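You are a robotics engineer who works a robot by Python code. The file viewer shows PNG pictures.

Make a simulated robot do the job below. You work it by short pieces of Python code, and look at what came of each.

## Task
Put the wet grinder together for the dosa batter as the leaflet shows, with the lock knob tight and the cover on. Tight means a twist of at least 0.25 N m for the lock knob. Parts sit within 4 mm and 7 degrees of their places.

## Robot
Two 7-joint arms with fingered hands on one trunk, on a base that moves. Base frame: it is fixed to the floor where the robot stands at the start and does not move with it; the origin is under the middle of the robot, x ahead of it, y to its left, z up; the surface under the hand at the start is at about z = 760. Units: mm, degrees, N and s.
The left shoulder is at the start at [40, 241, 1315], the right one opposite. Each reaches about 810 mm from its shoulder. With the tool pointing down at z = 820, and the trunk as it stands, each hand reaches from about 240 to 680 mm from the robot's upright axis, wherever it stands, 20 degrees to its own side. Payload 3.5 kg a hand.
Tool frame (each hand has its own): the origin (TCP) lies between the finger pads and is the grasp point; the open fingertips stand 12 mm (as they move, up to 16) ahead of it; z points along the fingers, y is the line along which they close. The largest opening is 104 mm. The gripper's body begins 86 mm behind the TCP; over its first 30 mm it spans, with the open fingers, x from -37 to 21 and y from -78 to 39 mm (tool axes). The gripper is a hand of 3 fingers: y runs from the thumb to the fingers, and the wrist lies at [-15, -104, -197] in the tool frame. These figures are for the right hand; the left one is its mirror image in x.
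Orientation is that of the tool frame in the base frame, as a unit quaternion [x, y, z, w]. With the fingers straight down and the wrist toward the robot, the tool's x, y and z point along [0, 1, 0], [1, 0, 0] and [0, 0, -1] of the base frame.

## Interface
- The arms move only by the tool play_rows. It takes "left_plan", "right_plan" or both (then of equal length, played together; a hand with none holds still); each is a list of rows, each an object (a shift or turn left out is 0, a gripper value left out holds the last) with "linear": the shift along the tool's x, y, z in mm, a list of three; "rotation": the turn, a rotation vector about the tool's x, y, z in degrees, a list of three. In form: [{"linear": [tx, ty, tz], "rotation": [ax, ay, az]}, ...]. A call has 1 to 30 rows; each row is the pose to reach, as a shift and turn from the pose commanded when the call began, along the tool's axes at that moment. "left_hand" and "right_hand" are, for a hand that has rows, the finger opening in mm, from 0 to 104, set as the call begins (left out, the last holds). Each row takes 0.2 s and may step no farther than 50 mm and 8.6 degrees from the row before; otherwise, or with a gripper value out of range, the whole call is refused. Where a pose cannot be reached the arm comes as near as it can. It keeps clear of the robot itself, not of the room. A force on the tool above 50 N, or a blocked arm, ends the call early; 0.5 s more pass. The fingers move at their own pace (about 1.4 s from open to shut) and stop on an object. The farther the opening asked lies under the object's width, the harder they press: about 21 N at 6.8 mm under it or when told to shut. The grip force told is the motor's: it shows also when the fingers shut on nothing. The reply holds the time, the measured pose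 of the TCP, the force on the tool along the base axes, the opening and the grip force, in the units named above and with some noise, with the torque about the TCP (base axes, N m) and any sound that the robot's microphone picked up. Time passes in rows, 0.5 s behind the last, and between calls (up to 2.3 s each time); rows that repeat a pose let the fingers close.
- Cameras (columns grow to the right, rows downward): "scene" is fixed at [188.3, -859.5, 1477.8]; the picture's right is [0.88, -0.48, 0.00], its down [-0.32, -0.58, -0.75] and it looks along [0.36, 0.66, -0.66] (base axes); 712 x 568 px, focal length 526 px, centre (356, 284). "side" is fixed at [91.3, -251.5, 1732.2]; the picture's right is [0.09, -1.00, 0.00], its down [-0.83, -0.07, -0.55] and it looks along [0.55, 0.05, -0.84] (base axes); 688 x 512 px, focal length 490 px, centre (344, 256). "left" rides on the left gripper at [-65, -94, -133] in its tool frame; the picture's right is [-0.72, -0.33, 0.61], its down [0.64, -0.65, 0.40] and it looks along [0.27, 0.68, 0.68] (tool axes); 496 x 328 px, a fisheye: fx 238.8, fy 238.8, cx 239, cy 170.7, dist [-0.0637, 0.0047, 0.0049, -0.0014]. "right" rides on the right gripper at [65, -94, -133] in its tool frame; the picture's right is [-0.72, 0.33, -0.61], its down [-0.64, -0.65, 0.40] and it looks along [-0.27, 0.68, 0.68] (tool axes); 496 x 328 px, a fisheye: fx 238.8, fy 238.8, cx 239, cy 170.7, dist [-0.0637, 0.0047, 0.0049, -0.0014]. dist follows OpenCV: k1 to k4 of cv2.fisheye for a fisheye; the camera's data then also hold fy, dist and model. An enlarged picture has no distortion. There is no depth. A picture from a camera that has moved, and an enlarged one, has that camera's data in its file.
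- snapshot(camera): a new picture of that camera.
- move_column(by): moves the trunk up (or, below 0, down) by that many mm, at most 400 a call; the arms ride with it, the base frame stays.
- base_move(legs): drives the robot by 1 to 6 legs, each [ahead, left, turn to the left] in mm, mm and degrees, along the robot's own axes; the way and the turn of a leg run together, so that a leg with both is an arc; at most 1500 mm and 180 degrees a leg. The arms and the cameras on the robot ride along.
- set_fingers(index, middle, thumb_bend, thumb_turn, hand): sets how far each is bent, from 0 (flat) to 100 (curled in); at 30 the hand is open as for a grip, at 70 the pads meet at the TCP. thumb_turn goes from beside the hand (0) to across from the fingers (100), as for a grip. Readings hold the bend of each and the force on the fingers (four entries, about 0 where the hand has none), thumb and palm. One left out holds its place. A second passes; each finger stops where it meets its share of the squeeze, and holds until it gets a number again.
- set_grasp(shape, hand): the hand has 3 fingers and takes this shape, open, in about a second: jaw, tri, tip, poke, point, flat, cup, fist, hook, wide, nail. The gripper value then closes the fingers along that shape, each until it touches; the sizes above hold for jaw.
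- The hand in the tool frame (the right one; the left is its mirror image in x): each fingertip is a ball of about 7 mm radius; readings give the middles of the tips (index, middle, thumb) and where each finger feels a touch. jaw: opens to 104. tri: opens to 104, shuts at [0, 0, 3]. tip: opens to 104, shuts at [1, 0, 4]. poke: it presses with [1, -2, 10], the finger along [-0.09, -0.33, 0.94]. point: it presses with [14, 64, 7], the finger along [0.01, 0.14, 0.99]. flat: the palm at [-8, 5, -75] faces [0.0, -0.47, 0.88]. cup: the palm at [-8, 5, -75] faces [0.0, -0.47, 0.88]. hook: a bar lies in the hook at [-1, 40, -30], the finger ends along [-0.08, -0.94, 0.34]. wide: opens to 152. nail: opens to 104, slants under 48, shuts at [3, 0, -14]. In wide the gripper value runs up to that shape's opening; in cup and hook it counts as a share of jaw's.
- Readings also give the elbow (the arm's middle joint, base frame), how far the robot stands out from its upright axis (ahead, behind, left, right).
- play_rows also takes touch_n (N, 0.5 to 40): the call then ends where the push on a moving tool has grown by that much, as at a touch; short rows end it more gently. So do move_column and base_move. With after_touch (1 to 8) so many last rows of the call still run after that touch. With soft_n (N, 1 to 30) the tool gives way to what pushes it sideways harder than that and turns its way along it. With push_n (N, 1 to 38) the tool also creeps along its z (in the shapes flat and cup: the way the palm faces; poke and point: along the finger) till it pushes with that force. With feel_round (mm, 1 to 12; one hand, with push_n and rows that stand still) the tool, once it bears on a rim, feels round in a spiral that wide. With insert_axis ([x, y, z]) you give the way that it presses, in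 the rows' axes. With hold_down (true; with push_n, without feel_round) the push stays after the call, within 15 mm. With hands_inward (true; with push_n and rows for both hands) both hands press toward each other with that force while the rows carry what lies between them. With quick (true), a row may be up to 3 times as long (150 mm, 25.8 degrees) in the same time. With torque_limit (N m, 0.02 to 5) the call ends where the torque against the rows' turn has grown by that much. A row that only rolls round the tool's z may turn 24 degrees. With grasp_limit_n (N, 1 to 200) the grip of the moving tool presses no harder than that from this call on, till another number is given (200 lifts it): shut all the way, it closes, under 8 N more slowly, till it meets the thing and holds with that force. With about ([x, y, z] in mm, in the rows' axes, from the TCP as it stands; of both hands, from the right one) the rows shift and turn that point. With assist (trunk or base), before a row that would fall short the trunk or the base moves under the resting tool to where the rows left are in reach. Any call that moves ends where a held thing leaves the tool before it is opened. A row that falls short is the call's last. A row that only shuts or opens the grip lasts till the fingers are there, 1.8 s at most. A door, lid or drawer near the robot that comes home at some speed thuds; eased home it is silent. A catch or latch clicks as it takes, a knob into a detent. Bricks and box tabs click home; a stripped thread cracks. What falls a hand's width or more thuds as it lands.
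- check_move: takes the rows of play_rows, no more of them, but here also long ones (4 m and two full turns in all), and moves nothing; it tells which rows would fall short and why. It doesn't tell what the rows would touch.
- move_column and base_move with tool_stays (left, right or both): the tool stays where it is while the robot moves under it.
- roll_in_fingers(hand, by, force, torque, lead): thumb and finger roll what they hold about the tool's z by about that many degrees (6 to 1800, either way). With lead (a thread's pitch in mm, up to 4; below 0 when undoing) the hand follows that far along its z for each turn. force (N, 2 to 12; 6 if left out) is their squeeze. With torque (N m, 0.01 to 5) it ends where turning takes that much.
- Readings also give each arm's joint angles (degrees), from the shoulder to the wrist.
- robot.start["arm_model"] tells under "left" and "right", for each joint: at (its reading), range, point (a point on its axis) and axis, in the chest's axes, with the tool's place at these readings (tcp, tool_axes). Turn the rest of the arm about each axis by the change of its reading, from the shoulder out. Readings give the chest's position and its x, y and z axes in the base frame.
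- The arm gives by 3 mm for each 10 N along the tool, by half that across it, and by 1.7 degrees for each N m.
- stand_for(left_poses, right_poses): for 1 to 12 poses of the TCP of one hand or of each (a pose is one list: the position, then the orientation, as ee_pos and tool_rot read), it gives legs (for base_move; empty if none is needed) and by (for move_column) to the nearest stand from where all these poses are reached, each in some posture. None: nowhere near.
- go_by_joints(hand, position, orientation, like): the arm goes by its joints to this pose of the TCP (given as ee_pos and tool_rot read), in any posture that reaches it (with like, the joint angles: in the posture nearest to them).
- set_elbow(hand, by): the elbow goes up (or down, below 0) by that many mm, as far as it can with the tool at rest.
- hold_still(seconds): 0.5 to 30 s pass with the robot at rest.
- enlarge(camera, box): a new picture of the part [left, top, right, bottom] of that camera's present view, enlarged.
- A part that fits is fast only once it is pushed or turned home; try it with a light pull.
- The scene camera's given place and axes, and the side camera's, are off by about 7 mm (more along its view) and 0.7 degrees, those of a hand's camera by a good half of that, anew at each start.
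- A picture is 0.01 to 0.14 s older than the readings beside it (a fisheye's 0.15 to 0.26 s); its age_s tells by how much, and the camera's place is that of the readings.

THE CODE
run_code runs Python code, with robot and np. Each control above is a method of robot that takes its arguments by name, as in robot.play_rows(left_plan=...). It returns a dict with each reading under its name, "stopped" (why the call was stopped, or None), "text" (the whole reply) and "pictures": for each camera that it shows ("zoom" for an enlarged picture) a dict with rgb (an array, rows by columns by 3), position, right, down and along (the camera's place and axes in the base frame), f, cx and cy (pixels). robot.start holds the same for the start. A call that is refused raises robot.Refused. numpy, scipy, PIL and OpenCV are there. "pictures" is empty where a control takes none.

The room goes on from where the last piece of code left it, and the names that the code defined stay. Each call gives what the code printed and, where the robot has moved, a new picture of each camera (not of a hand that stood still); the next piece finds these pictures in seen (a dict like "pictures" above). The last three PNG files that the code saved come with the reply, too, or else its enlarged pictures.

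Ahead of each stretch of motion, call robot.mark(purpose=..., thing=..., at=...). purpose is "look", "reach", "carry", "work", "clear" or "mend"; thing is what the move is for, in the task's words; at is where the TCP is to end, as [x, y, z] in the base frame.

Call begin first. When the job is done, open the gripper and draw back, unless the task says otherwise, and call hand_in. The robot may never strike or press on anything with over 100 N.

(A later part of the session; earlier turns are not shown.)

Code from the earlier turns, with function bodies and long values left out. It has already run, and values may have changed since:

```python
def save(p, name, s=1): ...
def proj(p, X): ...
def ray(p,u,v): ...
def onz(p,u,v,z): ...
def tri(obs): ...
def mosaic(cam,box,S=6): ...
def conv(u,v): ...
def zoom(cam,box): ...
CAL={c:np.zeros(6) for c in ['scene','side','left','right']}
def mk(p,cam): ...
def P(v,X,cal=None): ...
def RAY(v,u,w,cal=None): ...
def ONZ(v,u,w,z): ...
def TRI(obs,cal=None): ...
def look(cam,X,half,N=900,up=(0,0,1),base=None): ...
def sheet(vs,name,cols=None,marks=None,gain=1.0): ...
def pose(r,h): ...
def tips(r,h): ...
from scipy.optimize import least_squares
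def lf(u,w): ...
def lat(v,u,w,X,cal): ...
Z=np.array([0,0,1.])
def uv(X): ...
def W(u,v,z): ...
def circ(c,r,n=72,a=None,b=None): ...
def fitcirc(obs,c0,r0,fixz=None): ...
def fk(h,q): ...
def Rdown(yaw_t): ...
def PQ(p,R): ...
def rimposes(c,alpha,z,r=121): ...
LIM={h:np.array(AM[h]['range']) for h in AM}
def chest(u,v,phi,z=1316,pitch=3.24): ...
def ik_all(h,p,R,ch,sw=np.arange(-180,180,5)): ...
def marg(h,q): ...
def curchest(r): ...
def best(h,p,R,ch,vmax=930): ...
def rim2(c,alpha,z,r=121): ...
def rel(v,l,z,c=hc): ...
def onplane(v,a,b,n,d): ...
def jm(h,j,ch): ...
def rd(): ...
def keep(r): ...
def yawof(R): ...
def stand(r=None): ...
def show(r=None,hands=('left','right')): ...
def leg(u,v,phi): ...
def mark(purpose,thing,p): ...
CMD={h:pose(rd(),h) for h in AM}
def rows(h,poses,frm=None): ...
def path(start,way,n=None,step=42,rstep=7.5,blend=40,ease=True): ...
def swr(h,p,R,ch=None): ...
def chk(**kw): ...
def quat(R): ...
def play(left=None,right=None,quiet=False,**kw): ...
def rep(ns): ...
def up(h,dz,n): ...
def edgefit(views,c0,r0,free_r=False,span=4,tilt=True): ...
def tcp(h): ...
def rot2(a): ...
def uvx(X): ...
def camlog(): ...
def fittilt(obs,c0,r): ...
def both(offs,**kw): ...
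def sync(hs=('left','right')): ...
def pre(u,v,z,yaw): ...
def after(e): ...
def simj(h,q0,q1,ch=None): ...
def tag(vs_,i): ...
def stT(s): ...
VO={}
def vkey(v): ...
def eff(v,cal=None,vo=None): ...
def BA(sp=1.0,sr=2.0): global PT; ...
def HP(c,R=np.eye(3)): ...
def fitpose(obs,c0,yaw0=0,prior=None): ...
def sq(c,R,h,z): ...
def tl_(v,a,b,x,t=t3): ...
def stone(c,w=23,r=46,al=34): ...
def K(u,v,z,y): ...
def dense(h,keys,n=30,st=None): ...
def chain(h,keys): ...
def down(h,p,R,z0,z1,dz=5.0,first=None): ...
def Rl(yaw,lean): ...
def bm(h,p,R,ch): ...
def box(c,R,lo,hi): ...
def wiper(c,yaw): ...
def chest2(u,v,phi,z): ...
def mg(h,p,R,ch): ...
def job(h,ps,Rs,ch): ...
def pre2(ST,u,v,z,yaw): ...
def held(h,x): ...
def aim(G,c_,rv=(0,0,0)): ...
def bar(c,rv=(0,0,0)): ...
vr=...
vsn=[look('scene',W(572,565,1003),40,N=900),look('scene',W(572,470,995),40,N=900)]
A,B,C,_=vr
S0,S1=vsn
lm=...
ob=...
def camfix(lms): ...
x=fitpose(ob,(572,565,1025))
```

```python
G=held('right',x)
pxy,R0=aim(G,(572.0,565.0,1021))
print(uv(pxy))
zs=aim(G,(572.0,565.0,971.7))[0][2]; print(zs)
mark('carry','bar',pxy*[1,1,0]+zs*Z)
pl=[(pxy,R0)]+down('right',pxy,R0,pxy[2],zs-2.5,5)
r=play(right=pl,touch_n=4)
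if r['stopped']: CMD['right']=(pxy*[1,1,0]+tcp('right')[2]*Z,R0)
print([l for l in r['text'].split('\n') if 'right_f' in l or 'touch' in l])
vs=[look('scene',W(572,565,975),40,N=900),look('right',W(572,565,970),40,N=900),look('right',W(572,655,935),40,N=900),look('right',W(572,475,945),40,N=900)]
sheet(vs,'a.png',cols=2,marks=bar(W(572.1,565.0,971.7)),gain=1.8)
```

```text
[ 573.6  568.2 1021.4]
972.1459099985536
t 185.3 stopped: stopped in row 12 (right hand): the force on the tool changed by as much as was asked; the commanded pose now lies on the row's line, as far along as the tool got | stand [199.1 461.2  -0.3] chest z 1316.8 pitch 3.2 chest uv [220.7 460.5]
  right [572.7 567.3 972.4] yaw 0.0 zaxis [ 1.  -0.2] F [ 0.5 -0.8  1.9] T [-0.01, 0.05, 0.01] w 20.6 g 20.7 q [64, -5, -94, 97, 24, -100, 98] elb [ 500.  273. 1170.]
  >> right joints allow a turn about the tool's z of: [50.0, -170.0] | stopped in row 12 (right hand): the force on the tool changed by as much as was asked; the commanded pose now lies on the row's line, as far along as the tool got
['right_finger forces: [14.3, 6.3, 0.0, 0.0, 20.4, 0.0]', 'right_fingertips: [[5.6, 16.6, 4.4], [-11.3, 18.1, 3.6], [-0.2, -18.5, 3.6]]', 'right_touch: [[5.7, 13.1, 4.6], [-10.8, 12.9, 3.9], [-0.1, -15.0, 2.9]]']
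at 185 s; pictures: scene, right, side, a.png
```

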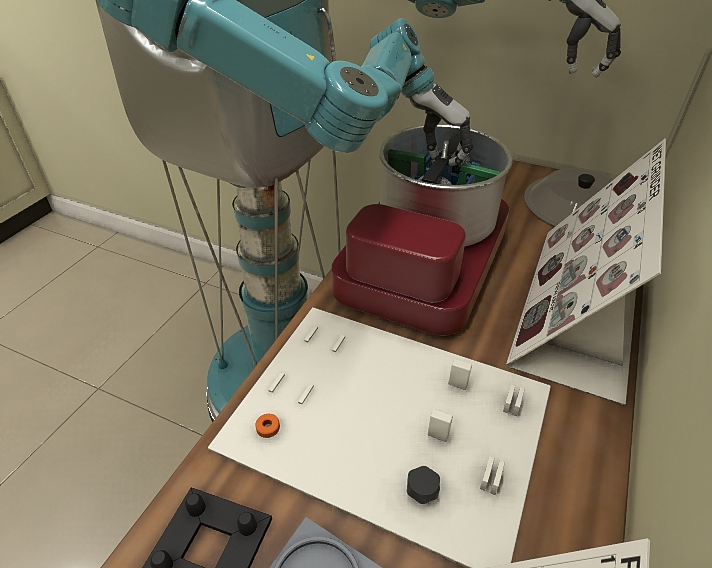

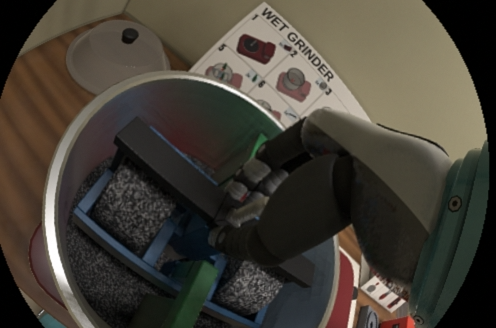

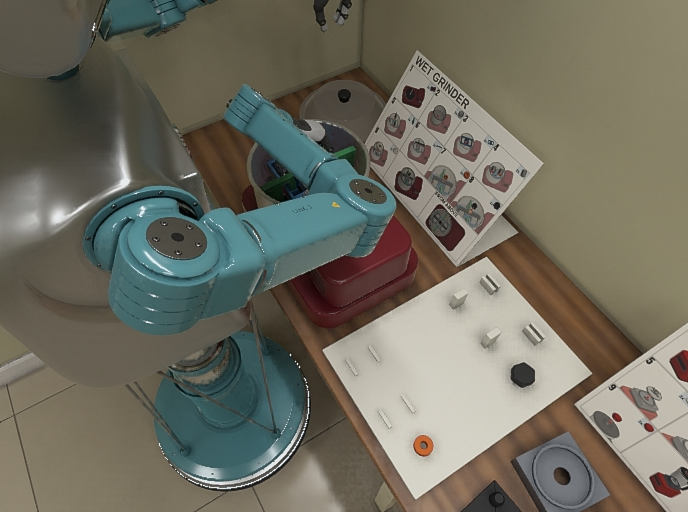

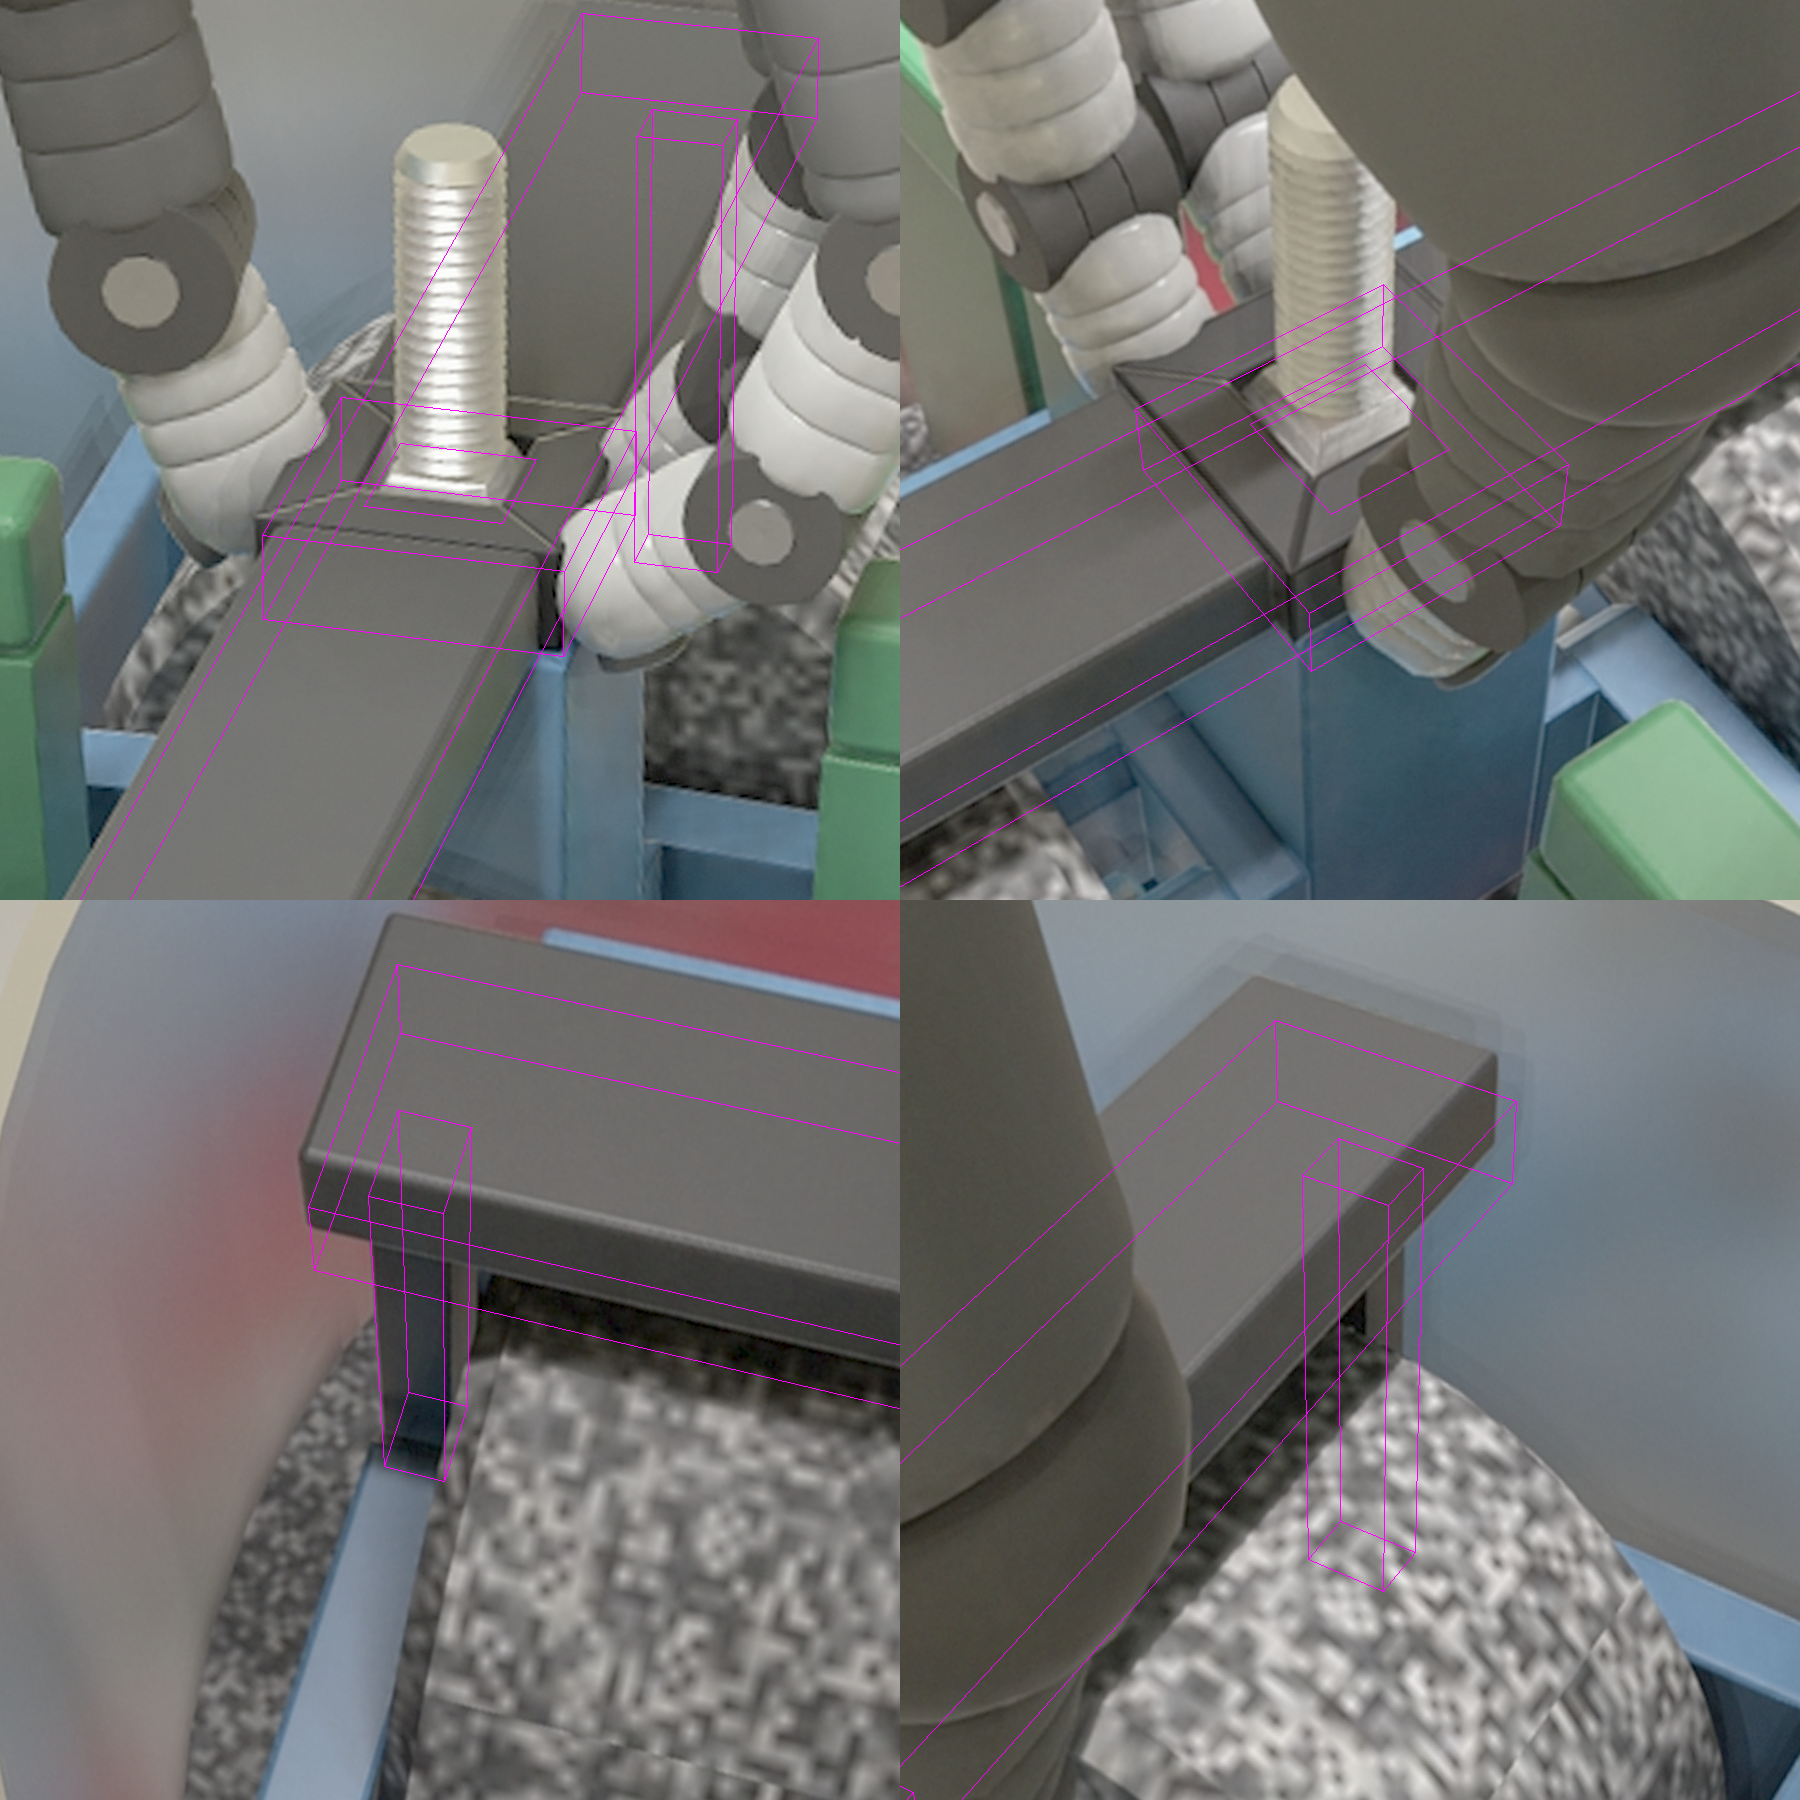

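```python
vw=[look(cam,W(492,5.2,778),30,N=900) for cam in ('scene','side')]+[look(cam,W(739.1,9.7,785),36,N=900) for cam in ('scene','side')]
sheet(vw,'a.png',cols=2,marks=[circ(W(492,5.2,783.8),18),circ(W(492,5.2,768.3),18),circ(W(492,5.2,783.8),6.5),circ(W(739.1,9.7,795.9),24),circ(W(739.1,9.7,768.3),24)],gain=1.8)
```

```text
at 185 s; pictures: a.png
```

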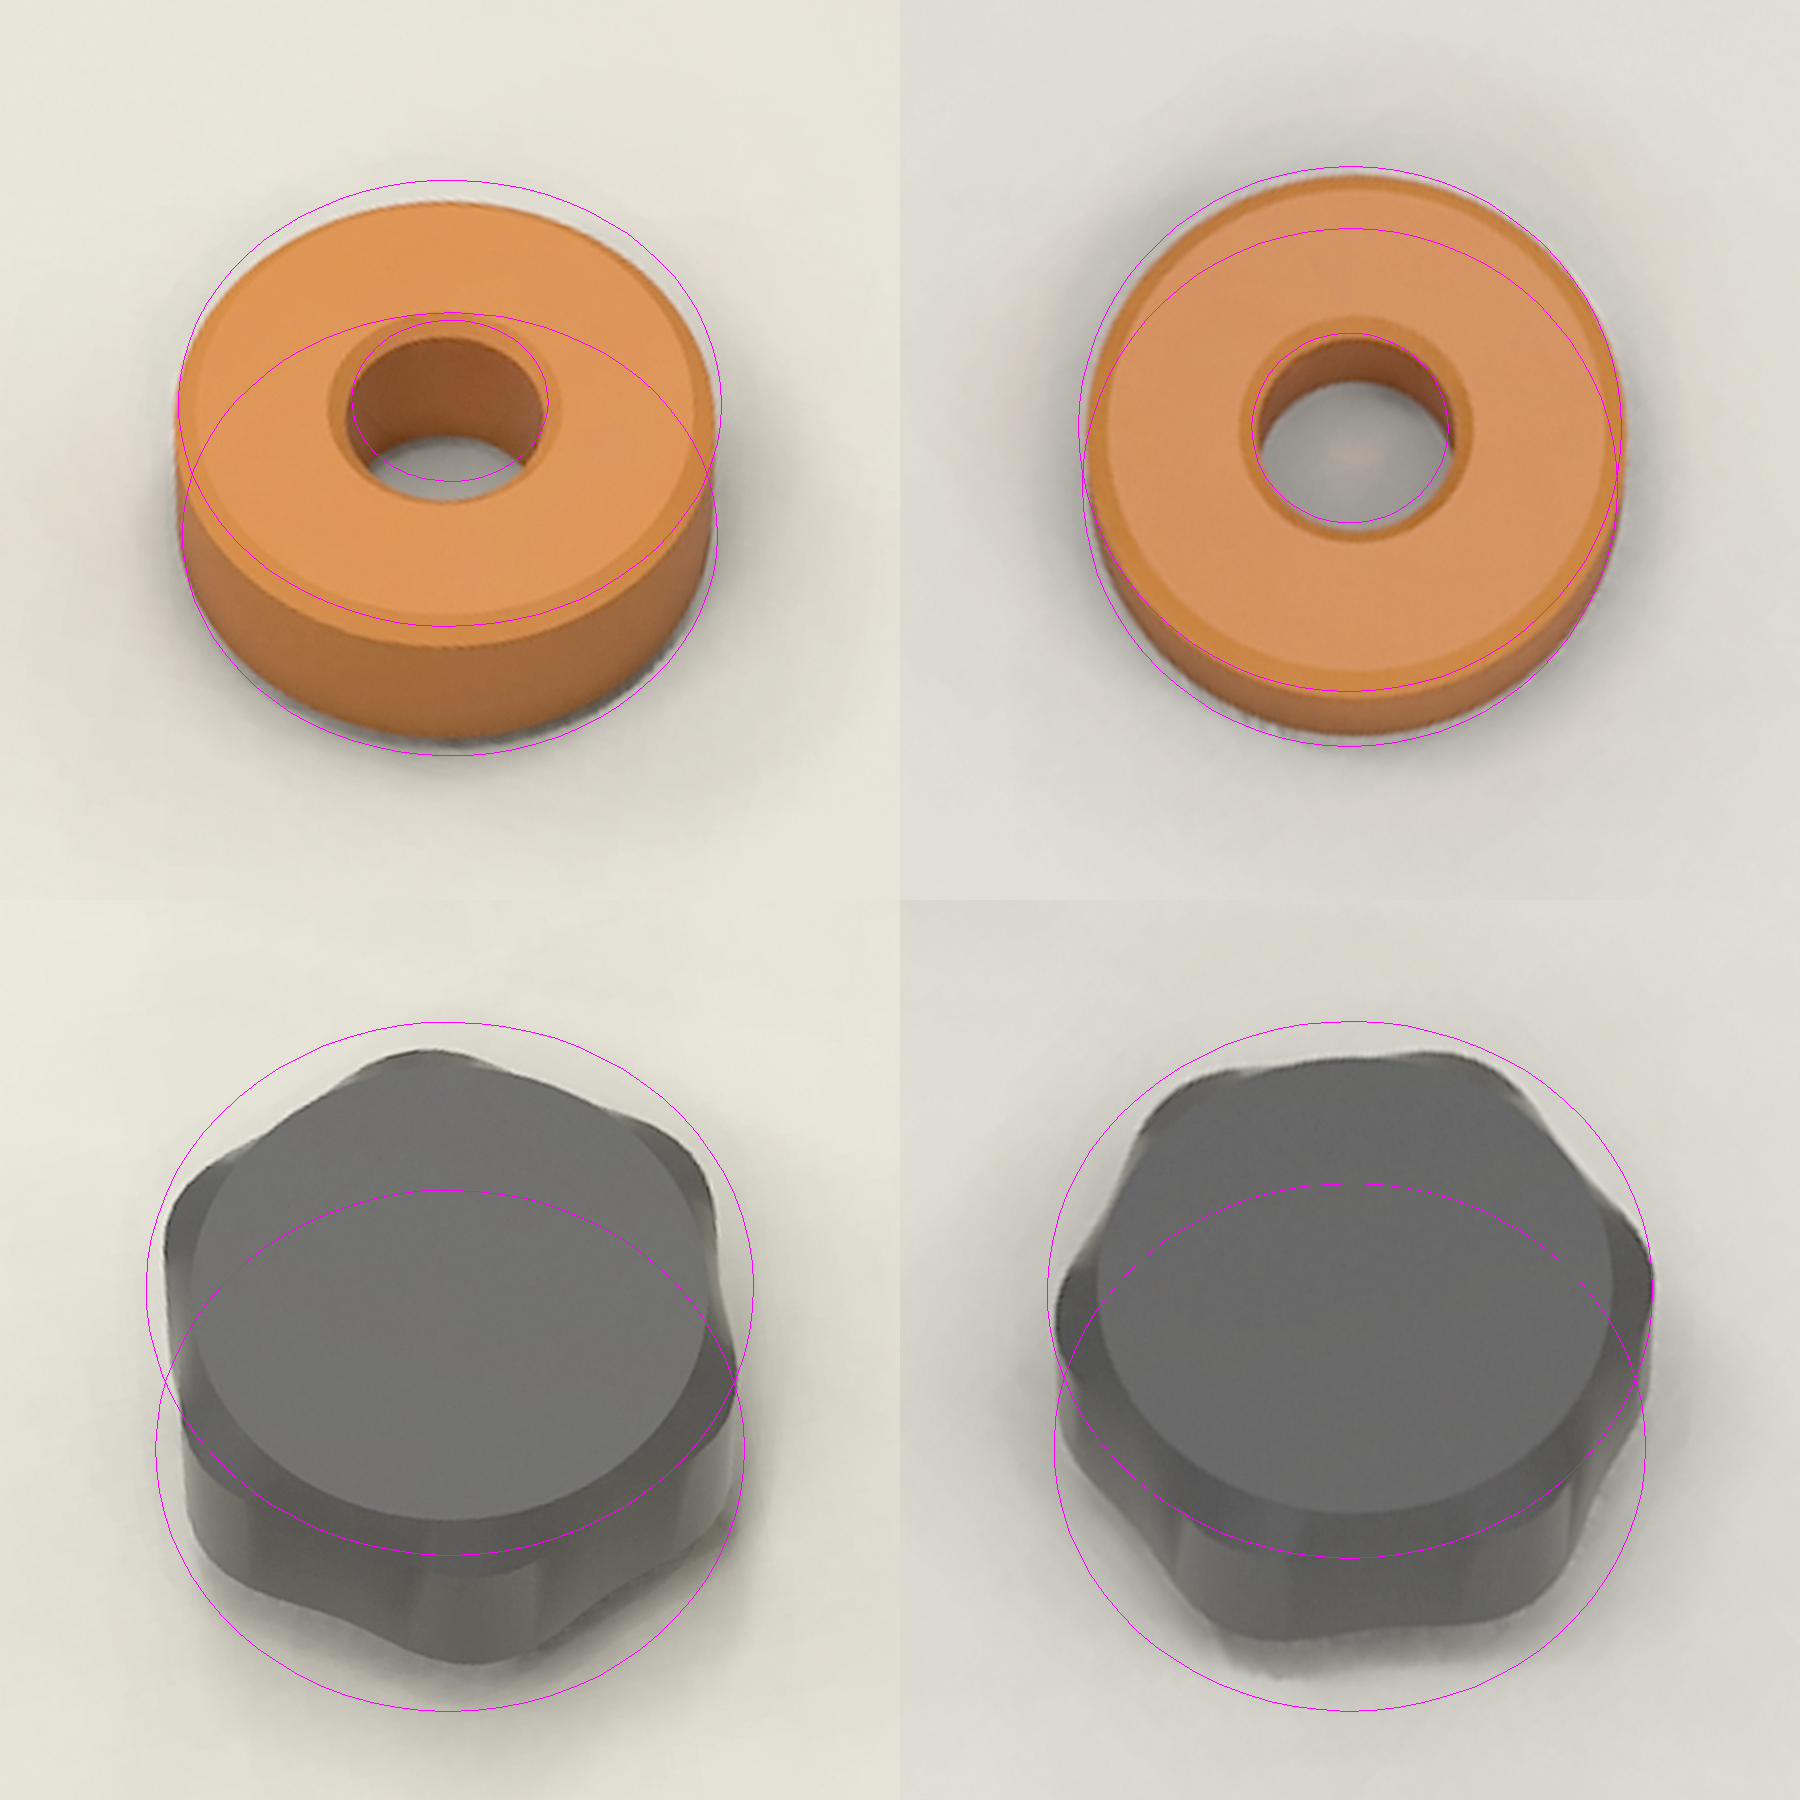

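```python
S,D=vw[2],vw[3]
kc,e=TRI([(S,450,393),(D,455,385)]); print('knob top centre',uv(kc),e)
for v,q in [(S,(432,150)),(S,(700,262)),(S,(180,310)),(S,(478,678)),(D,(754,385)),(D,(155,415)),(D,(570,162)),(D,(280,190))]:
    X=uvx(ONZ(v,*q,793.3))-uvx(kc); print(v['cam'],q,'r %.1f ang %.1f'%(np.hypot(*X[:2]),np.degrees(np.arctan2(X[1],X[0]))%60))
for z in (768.3,772,775,778): print(z,uv(ONZ(S,478,765,z))-uv(kc))
wc,e=TRI([(vw[0],445,408),(vw[1],456,429)]); print('washer top',uv(wc),e)
p0,R0=CMD['right']; YW=15; Rw_=Rdown(YW)
tw=wc*[1,1,0]+Rw_[:,0]*2.0+Rw_[:,1]*0.5
way=[(p0+W(0,0,70),R0),(W(560,400,1045),Rdown(4)),(W(505,110,960),Rdown(YW)),(tw+880*Z,Rw_),(tw+808*Z,Rw_)]
pl=path((p0+6*Z,R0),way,blend=45,step=44)
print([uv(a).round().tolist() for a,b in pl]); ch=curchest(rd()); print([mg('right',a,b,ch) for a,b in pl]); chk(right=[(p0+6*Z,R0)]+pl)
```

```text
knob top centre [739.3   9.2 795.7] [0.2 0.2]
scene (432, 150) r 23.5 ang 44.0
scene (700, 262) r 23.8 ang 43.6
scene (180, 310) r 23.3 ang 48.3
scene (478, 678) r 24.2 ang 45.1
side (754, 385) r 23.7 ang 44.1
side (155, 415) r 24.0 ang 43.7
side (570, 162) r 23.4 ang 47.8
side (280, 190) r 23.7 ang 47.2
768.3 [  5.5 -18.6 -27.4]
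772 [  5.8 -20.4 -23.7]
775 [  6.1 -21.9 -20.7]
778 [  6.4 -23.4 -17.7]
washer top [492.1   4.7 783.5] [0.1 0.1]
[[574.0, 568.0, 1002.0], [572.0, 548.0, 1038.0], [568.0, 506.0, 1043.0], [565.0, 463.0, 1044.0], [561.0, 420.0, 1044.0], [555.0, 377.0, 1038.0], [548.0, 336.0, 1026.0], [540.0, 296.0, 1014.0], [532.0, 255.0, 1002.0], [525.0, 214.0, 990.0], [517.0, 174.0, 979.0], [510.0, 133.0, 966.0], [503.0, 95.0, 947.0], [499.0, 60.0, 921.0], [495.0, 28.0, 894.0], [492.0, 9.0, 855.0], [492.0, 7.0, 823.0], [492.0, 7.0, 808.0]]
[15, 18, 24, 19, 12, 6, 1, -1, -1, -1, 1, 6, 12, 20, 29, 38, 44, 45]
right hand would fall short: row 9, 10, 11, 12, 13, 14 (row 9: joint 4 at its end (1 is at the shoulder); short by 18.0 mm and 1.0 degrees; another posture of the arm reaches the last pose; with assist the robot looks for a place from which the rows are in reach)
at 185 s; pictures: scene, side
```

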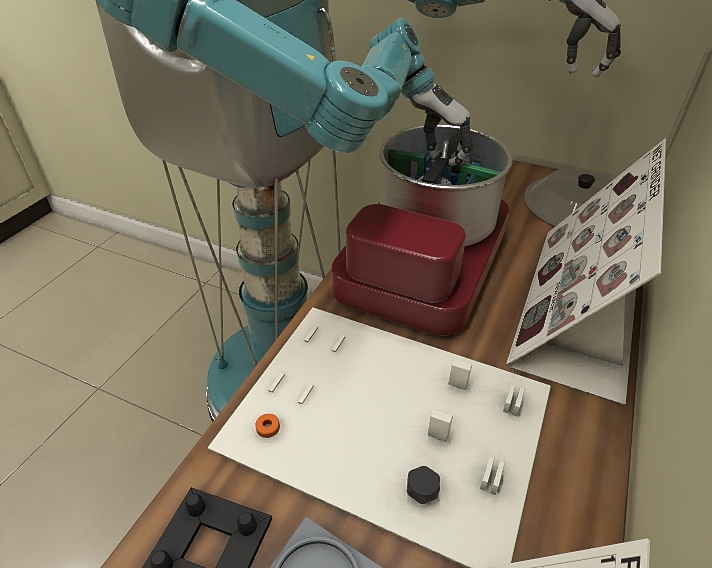

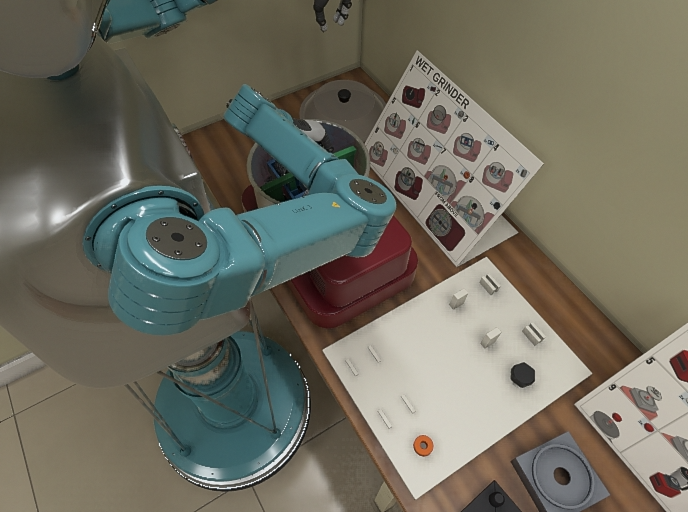

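```python
YW=35; Rw_=Rdown(YW)
tw=wc*[1,1,0]+Rw_[:,0]*2.0+Rw_[:,1]*0.5
way=[(p0+W(0,0,68),R0),(W(630,380,1035),Rdown(18)),(W(600,170,940),Rdown(YW)),(tw+870*Z,Rw_),(tw+808*Z,Rw_)]
pl=path((p0+6*Z,R0),way,blend=70,step=44)
print([uv(a).round().tolist() for a,b in pl]); print([mg('right',a,b,ch) for a,b in pl]); chk(right=[(p0+6*Z,R0)]+pl)
```

```text
[[574.0, 567.0, 1002.0], [582.0, 541.0, 1033.0], [594.0, 500.0, 1038.0], [606.0, 459.0, 1037.0], [617.0, 417.0, 1035.0], [623.0, 375.0, 1027.0], [623.0, 334.0, 1014.0], [618.0, 295.0, 997.0], [612.0, 256.0, 979.0], [606.0, 217.0, 961.0], [596.0, 179.0, 944.0], [580.0, 142.0, 928.0], [559.0, 108.0, 913.0], [536.0, 74.0, 899.0], [514.0, 41.0, 882.0], [496.0, 14.0, 854.0], [491.0, 7.0, 823.0], [491.0, 7.0, 808.0]]
[15, 20, 28, 25, 21, 19, 18, 17, 19, 22, 25, 28, 30, 33, 38, 45, 46, 47]
every row is in reach
at 185 s; pictures: scene, side
```

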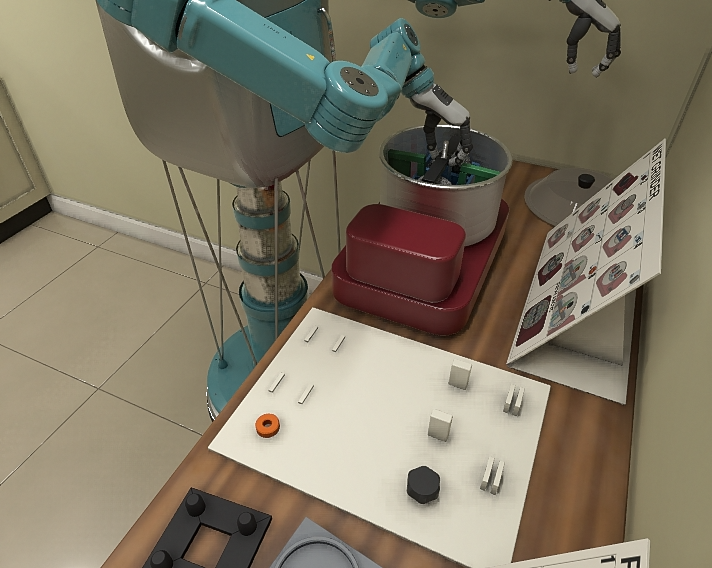

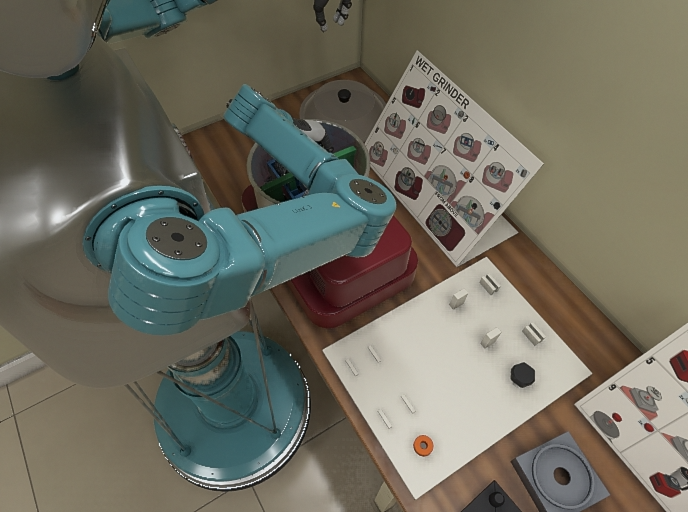

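```python
mark('clear','bar',p0+40*Z)
r=play(right=[(p0,R0),(p0,R0),(p0+5*Z,R0),(p0+22*Z,R0),(p0+42*Z,R0)],right_hand=36)
mark('reach','washer',tw+782.5*Z)
way[0]=(p0+W(8,-25,68),R0)
pl=path(CMD['right'],way,blend=70,step=44)
r=play(right=pl,right_hand=52)
print(uv(tips(rd(),'right')))
vs=[look(cam,W(492,5,790),45,N=600) for cam in ('scene','side','right')]
sheet(vs,'a.png',marks=[circ(wc,17.8)]+[t for t in tips(rd(),'right')],gain=1.3)
vs=[look(cam,W(572,565,955),125,N=900) for cam in ('scene','side')]
sheet(vs,'b.png',marks=bar(W(572.1,565,973.3)),gain=1.5)
```

```text
t 187.8 stopped: None | stand [199.1 461.2  -0.3] chest z 1316.8 pitch 3.2 chest uv [220.9 460.6]
  right [ 572.7  567.7 1014. ] yaw 0.0 zaxis [ 1.  -0.2] F [-0.6 -0.2  0. ] T [0.03, 0.02, 0.01] w 33.8 g 0.0 q [67, -6, -90, 100, 27, -105, 96] elb [ 510.  277. 1185.]
  >> right joints allow a turn about the tool's z of: [50.0, -170.0]
t 192.9 stopped: None | stand [199.1 461.2  -0.3] chest z 1316.2 pitch 3.2 chest uv [221.1 459.8]
  right [490.   8. 808.] yaw 35.3 zaxis [-0.1  0. ] F [ 0.8 -0.3  0.9] T [-0.03, -0.0, 0.01] w 48.4 g 0.1 q [5, 79, -57, 89, 159, -13, -104] elb [ 257.  -73. 1238.]
  >> right joints allow a turn about the tool's z of: [40.0, -160.0]
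[[513.2  32.  803.6]
 [522.9  18.6 804. ]
 [462.3 -12.1 805.8]]
at 193 s; pictures: scene, right, side, a.png, b.png
```

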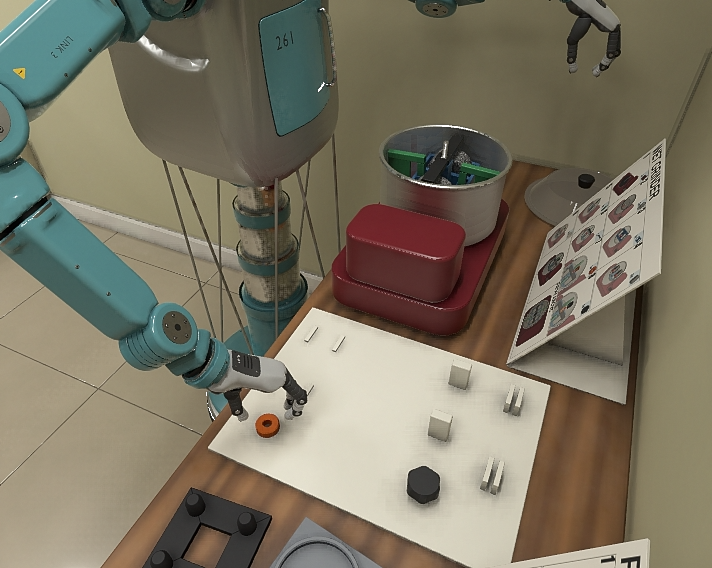

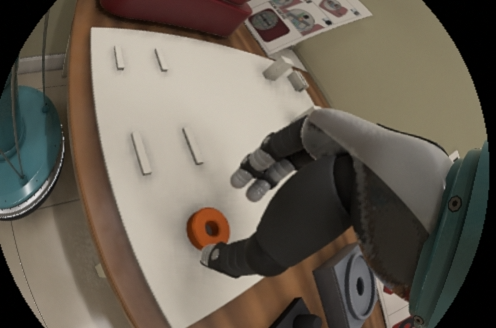

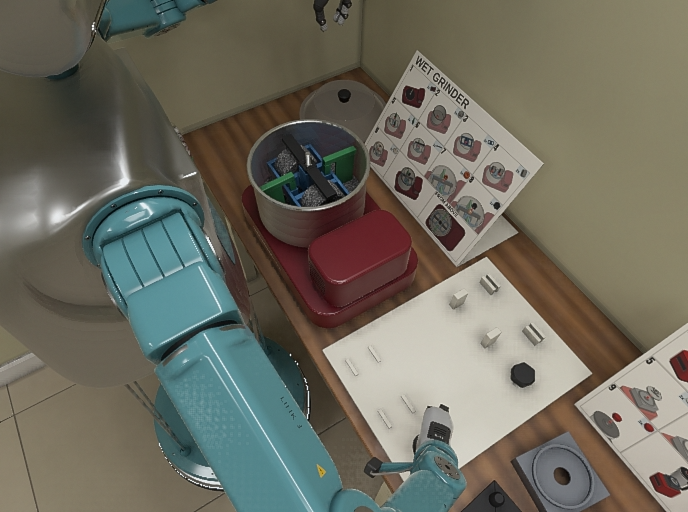

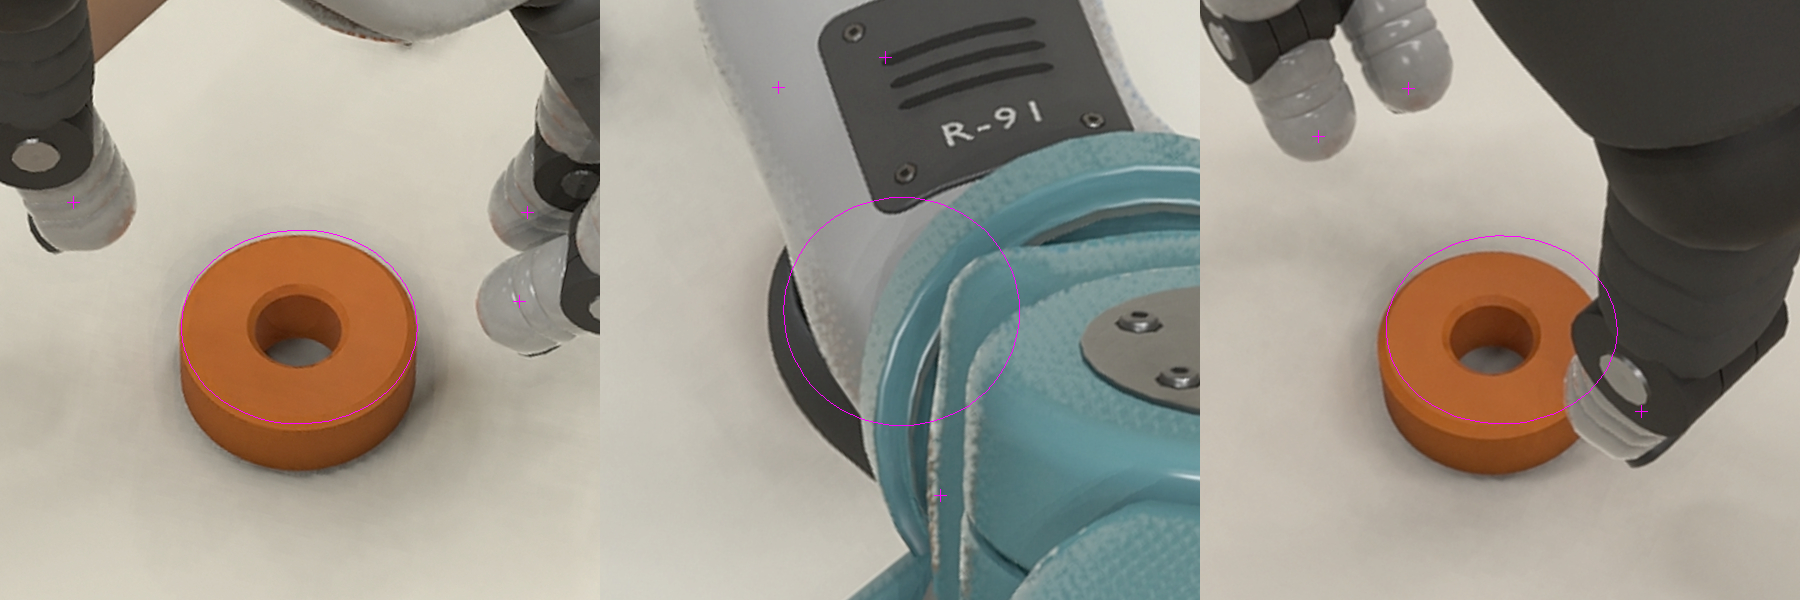

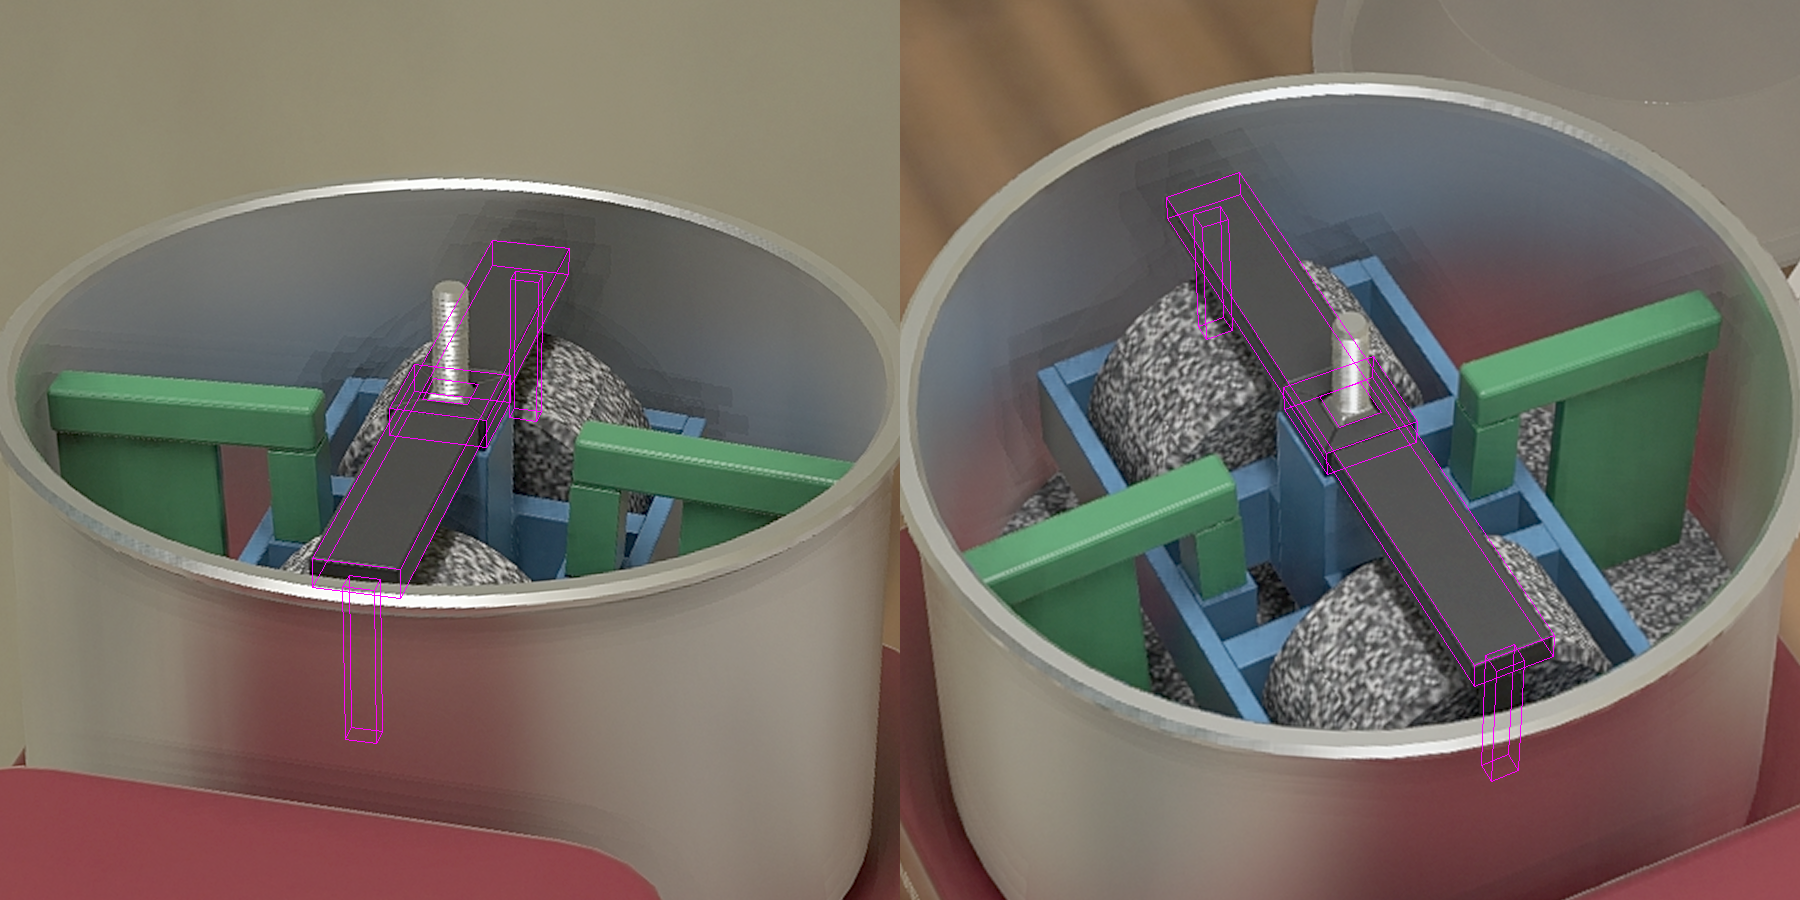

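```python
ch=curchest(rd())
for z in (808,782.5):
    o=ik_all('right',tw+z*Z,Rw_,ch,np.arange(20,110,8)); print(z)
    for r_ in o: print('  ',r_[:8].round().astype(int).tolist(),uv(r_[8:]).round(),int(marg('right',r_[1:8])))
print(LIM['right'].T)
t2=tw+W(1.0,-1.0,0)
dn=[(t2+z*Z,Rw_) for z in (795,786,783)]
th=W(572.1,565,0)+Rw_[:,0]*2.0+Rw_[:,1]*0.5
back=[(t2+860*Z,Rw_),(W(600,170,940),Rw_),(W(630,380,1045),Rw_),(th+1050*Z,Rw_),(th+1030*Z,Rw_)]
pl=dn+path(dn[-1],back,blend=60,step=42); print(len(pl)); chk(right=pl)
```

```text
808
   [20, -7, 14, 43, 89, 53, -83, -79] [ 212.  126. 1028.] 32
   [28, -10, 18, 38, 89, 58, -78, -75] [ 197.  108. 1037.] 36
   [36, -13, 23, 33, 89, 63, -73, -72] [ 184.   88. 1048.] 42
   [44, -16, 27, 28, 89, 68, -68, -70] [ 175.   68. 1060.] 47
   [52, -19, 32, 24, 89, 72, -62, -68] [ 169.   49. 1075.] 46
   [60, -22, 37, 19, 89, 77, -57, -66] [ 166.   29. 1091.] 44
   [68, -24, 42, 14, 89, 82, -51, -65] [ 166.   11. 1108.] 42
   [76, -25, 48, 10, 89, 87, -45, -64] [ 169.   -7. 1126.] 40
   [84, -26, 53, 5, 89, 92, -39, -64] [ 176.  -23. 1145.] 39
   [92, -26, 58, -1, 89, 98, -34, -65] [ 185.  -37. 1163.] 39
   [100, -26, 64, -8, 89, 106, -28, -67] [ 198.  -49. 1181.] 40
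   [108, -23, 69, -16, 89, 116, -23, -72] [ 213.  -59. 1199.] 43
   [20, -7, 14, 43, 89, -127, 83, 101] [ 212.  126. 1028.] 32
   [28, -10, 18, 38, 89, -122, 78, 105] [ 197.  108. 1037.] 36
   [36, -13, 23, 33, 89, -117, 73, 108] [ 184.   88. 1048.] 42
   [44, -16, 27, 28, 89, -112, 68, 110] [ 175.   68. 1060.] 47
   [52, -19, 32, 24, 89, -108, 62, 112] [ 169.   49. 1075.] 46
   [60, -22, 37, 19, 89, -103, 57, 114] [ 166.   29. 1091.] 44
   [68, -24, 42, 14, 89, -98, 51, 115] [ 166.   11. 1108.] 42
   [76, -25, 48, 10, 89, -93, 45, 116] [ 169.   -7. 1126.] 40
   [84, -26, 53, 5, 89, -88, 39, 116] [ 176.  -23. 1145.] 39
   [92, -26, 58, -1, 89, -82, 34, 115] [ 185.  -37. 1163.] 39
   [100, -26, 64, -8, 89, -74, 28, 113] [ 198.  -49. 1181.] 40
   [108, -23, 69, -16, 89, -64, 23, 108] [ 213.  -59. 1199.] 43
782.5
   [20, -6, 14, 42, 83, 53, -79, -82] [ 217.  126. 1028.] 35
   [28, -9, 18, 36, 83, 58, -75, -79] [ 203.  109. 1035.] 40
   [36, -12, 22, 31, 83, 63, -70, -76] [ 192.   90. 1045.] 45
   [44, -15, 27, 26, 83, 68, -65, -74] [ 183.   72. 1057.] 49
   [52, -17, 32, 21, 83, 73, -60, -72] [ 177.   53. 1070.] 48
   [60, -19, 36, 16, 83, 78, -54, -70] [ 175.   34. 1084.] 47
   [68, -20, 41, 11, 83, 83, -49, -69] [ 175.   16. 1100.] 45
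   [76, -21, 46, 5, 83, 89, -43, -69] [ 179.   -1. 1116.] 44
   [84, -22, 52, -1, 83, 95, -38, -69] [ 185.  -16. 1133.] 44
   [92, -21, 57, -7, 83, 102, -33, -70] [ 195.  -30. 1149.] 44
   [100, -19, 62, -15, 83, 110, -27, -73] [ 207.  -42. 1166.] 46
   [108, -15, 66, -25, 83, 121, -22, -79] [ 221.  -52. 1182.] 42
   [20, -6, 14, 42, 83, -127, 79, 98] [ 217.  126. 1028.] 35
   [28, -9, 18, 36, 83, -122, 75, 101] [ 203.  109. 1035.] 40
   [36, -12, 22, 31, 83, -117, 70, 104] [ 192.   90. 1045.] 45
   [44, -15, 27, 26, 83, -112, 65, 106] [ 183.   72. 1057.] 49
   [52, -17, 32, 21, 83, -107, 60, 108] [ 177.   53. 1070.] 48
   [60, -19, 36, 16, 83, -102, 54, 110] [ 175.   34. 1084.] 47
   [68, -20, 41, 11, 83, -97, 49, 111] [ 175.   16. 1100.] 45
   [76, -21, 46, 5, 83, -91, 43, 111] [ 179.   -1. 1116.] 44
   [84, -22, 52, -1, 83, -85, 38, 111] [ 185.  -16. 1133.] 44
   [92, -21, 57, -7, 83, -78, 33, 110] [ 195.  -30. 1149.] 44
   [100, -19, 62, -15, 83, -70, 27, 107] [ 207.  -42. 1166.] 46
   [108, -15, 66, -25, 83, -59, 22, 101] [ 221.  -52. 1182.] 50
[[ -66.  -23. -147.    2. -164. -115. -172.]
 [ 170.  147.  147.  144.  164.  115.  172.]]
22
every row is in reach
at 193 s; pictures: scene, side
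```

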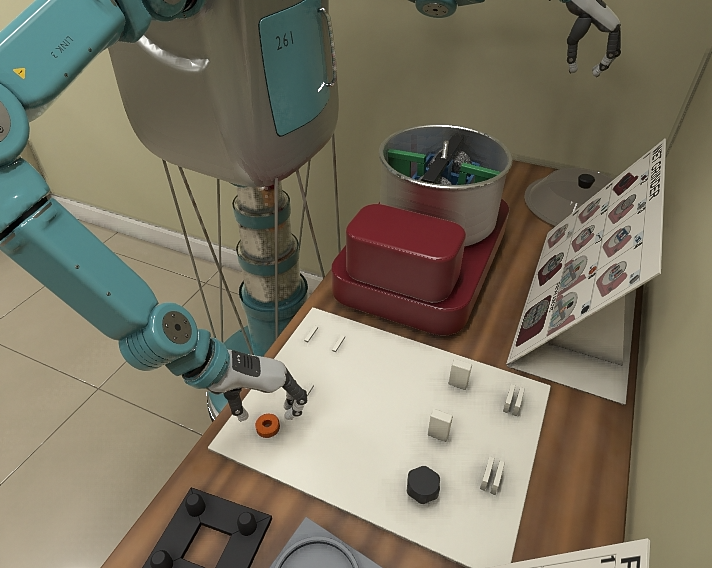

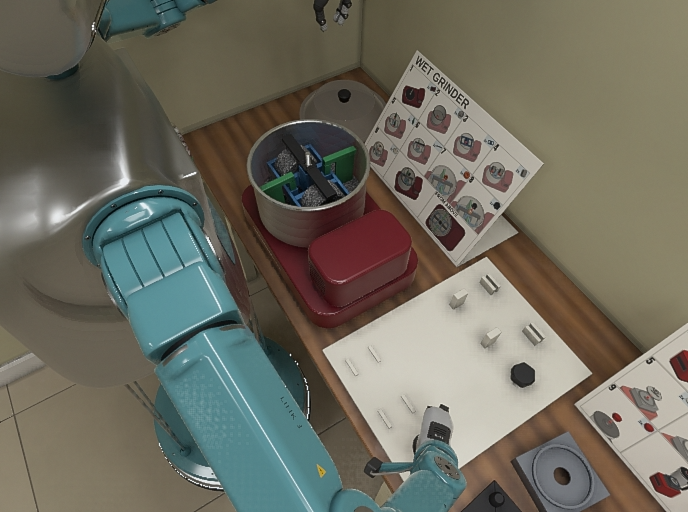

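```python
r=play(right=dn)
r=play(right=[CMD['right']],right_hand=0)
print(uv(tips(rd(),'right')), [l for l in r['text'].split('\n') if 'right_f' in l or 'touch' in l])
vs=[look(cam,W(492,5,780),40,N=700) for cam in ('scene','right')]
sheet(vs,'a.png',marks=[circ(wc,17.8)],gain=1.3)
pl=[(t2+790*Z,Rw_)]+path((t2+790*Z,Rw_),back,blend=60,step=42); chk(right=pl)
```

```text
t 193.9 stopped: None | stand [199.1 461.2  -0.3] chest z 1314.3 pitch 3.3 chest uv [221.9 459.1]
  right [491.6   4.8 782.6] yaw 35.2 zaxis [-0.1 -0.1] F [ 0.3  0.6 -0.1] T [-0.03, -0.0, -0.03] w 48.4 g 0.0 q [1, 74, -51, 83, 153, -16, -101] elb [ 254.  -67. 1208.]
  >> right joints allow a turn about the tool's z of: [50.0, -150.0]
t 195.2 stopped: None | stand [199.1 461.2  -0.3] chest z 1314.3 pitch 3.3 chest uv [221.9 459.1]
  right [491.4   4.7 782.7] yaw 35.2 zaxis [-0.1 -0.1] F [-0.2  0.  -0.2] T [0.0, 0.02, -0.02] w 27.5 g 15.1 q [1, 74, -51, 83, 153, -16, -101] elb [ 254.  -67. 1208.]
  >> right joints allow a turn about the tool's z of: [50.0, -150.0]
[[504.5  21.  778.6]
 [515.    8.  778.1]
 [472.9  -8.9 779.9]] ['right_finger forces: [7.5, 3.2, 0.0, 0.0, 10.0, 0.0]', 'right_fingertips: [[5.8, 20.0, 4.0], [-10.9, 21.2, 4.5], [-0.5, -23.0, 2.9]]', 'right_touch: [[5.4, 15.8, 4.4], [-9.5, 16.0, 3.1], [-1.0, -18.1, 3.3]]']
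every row is in reach
at 195 s; pictures: scene, right, side, a.png
```

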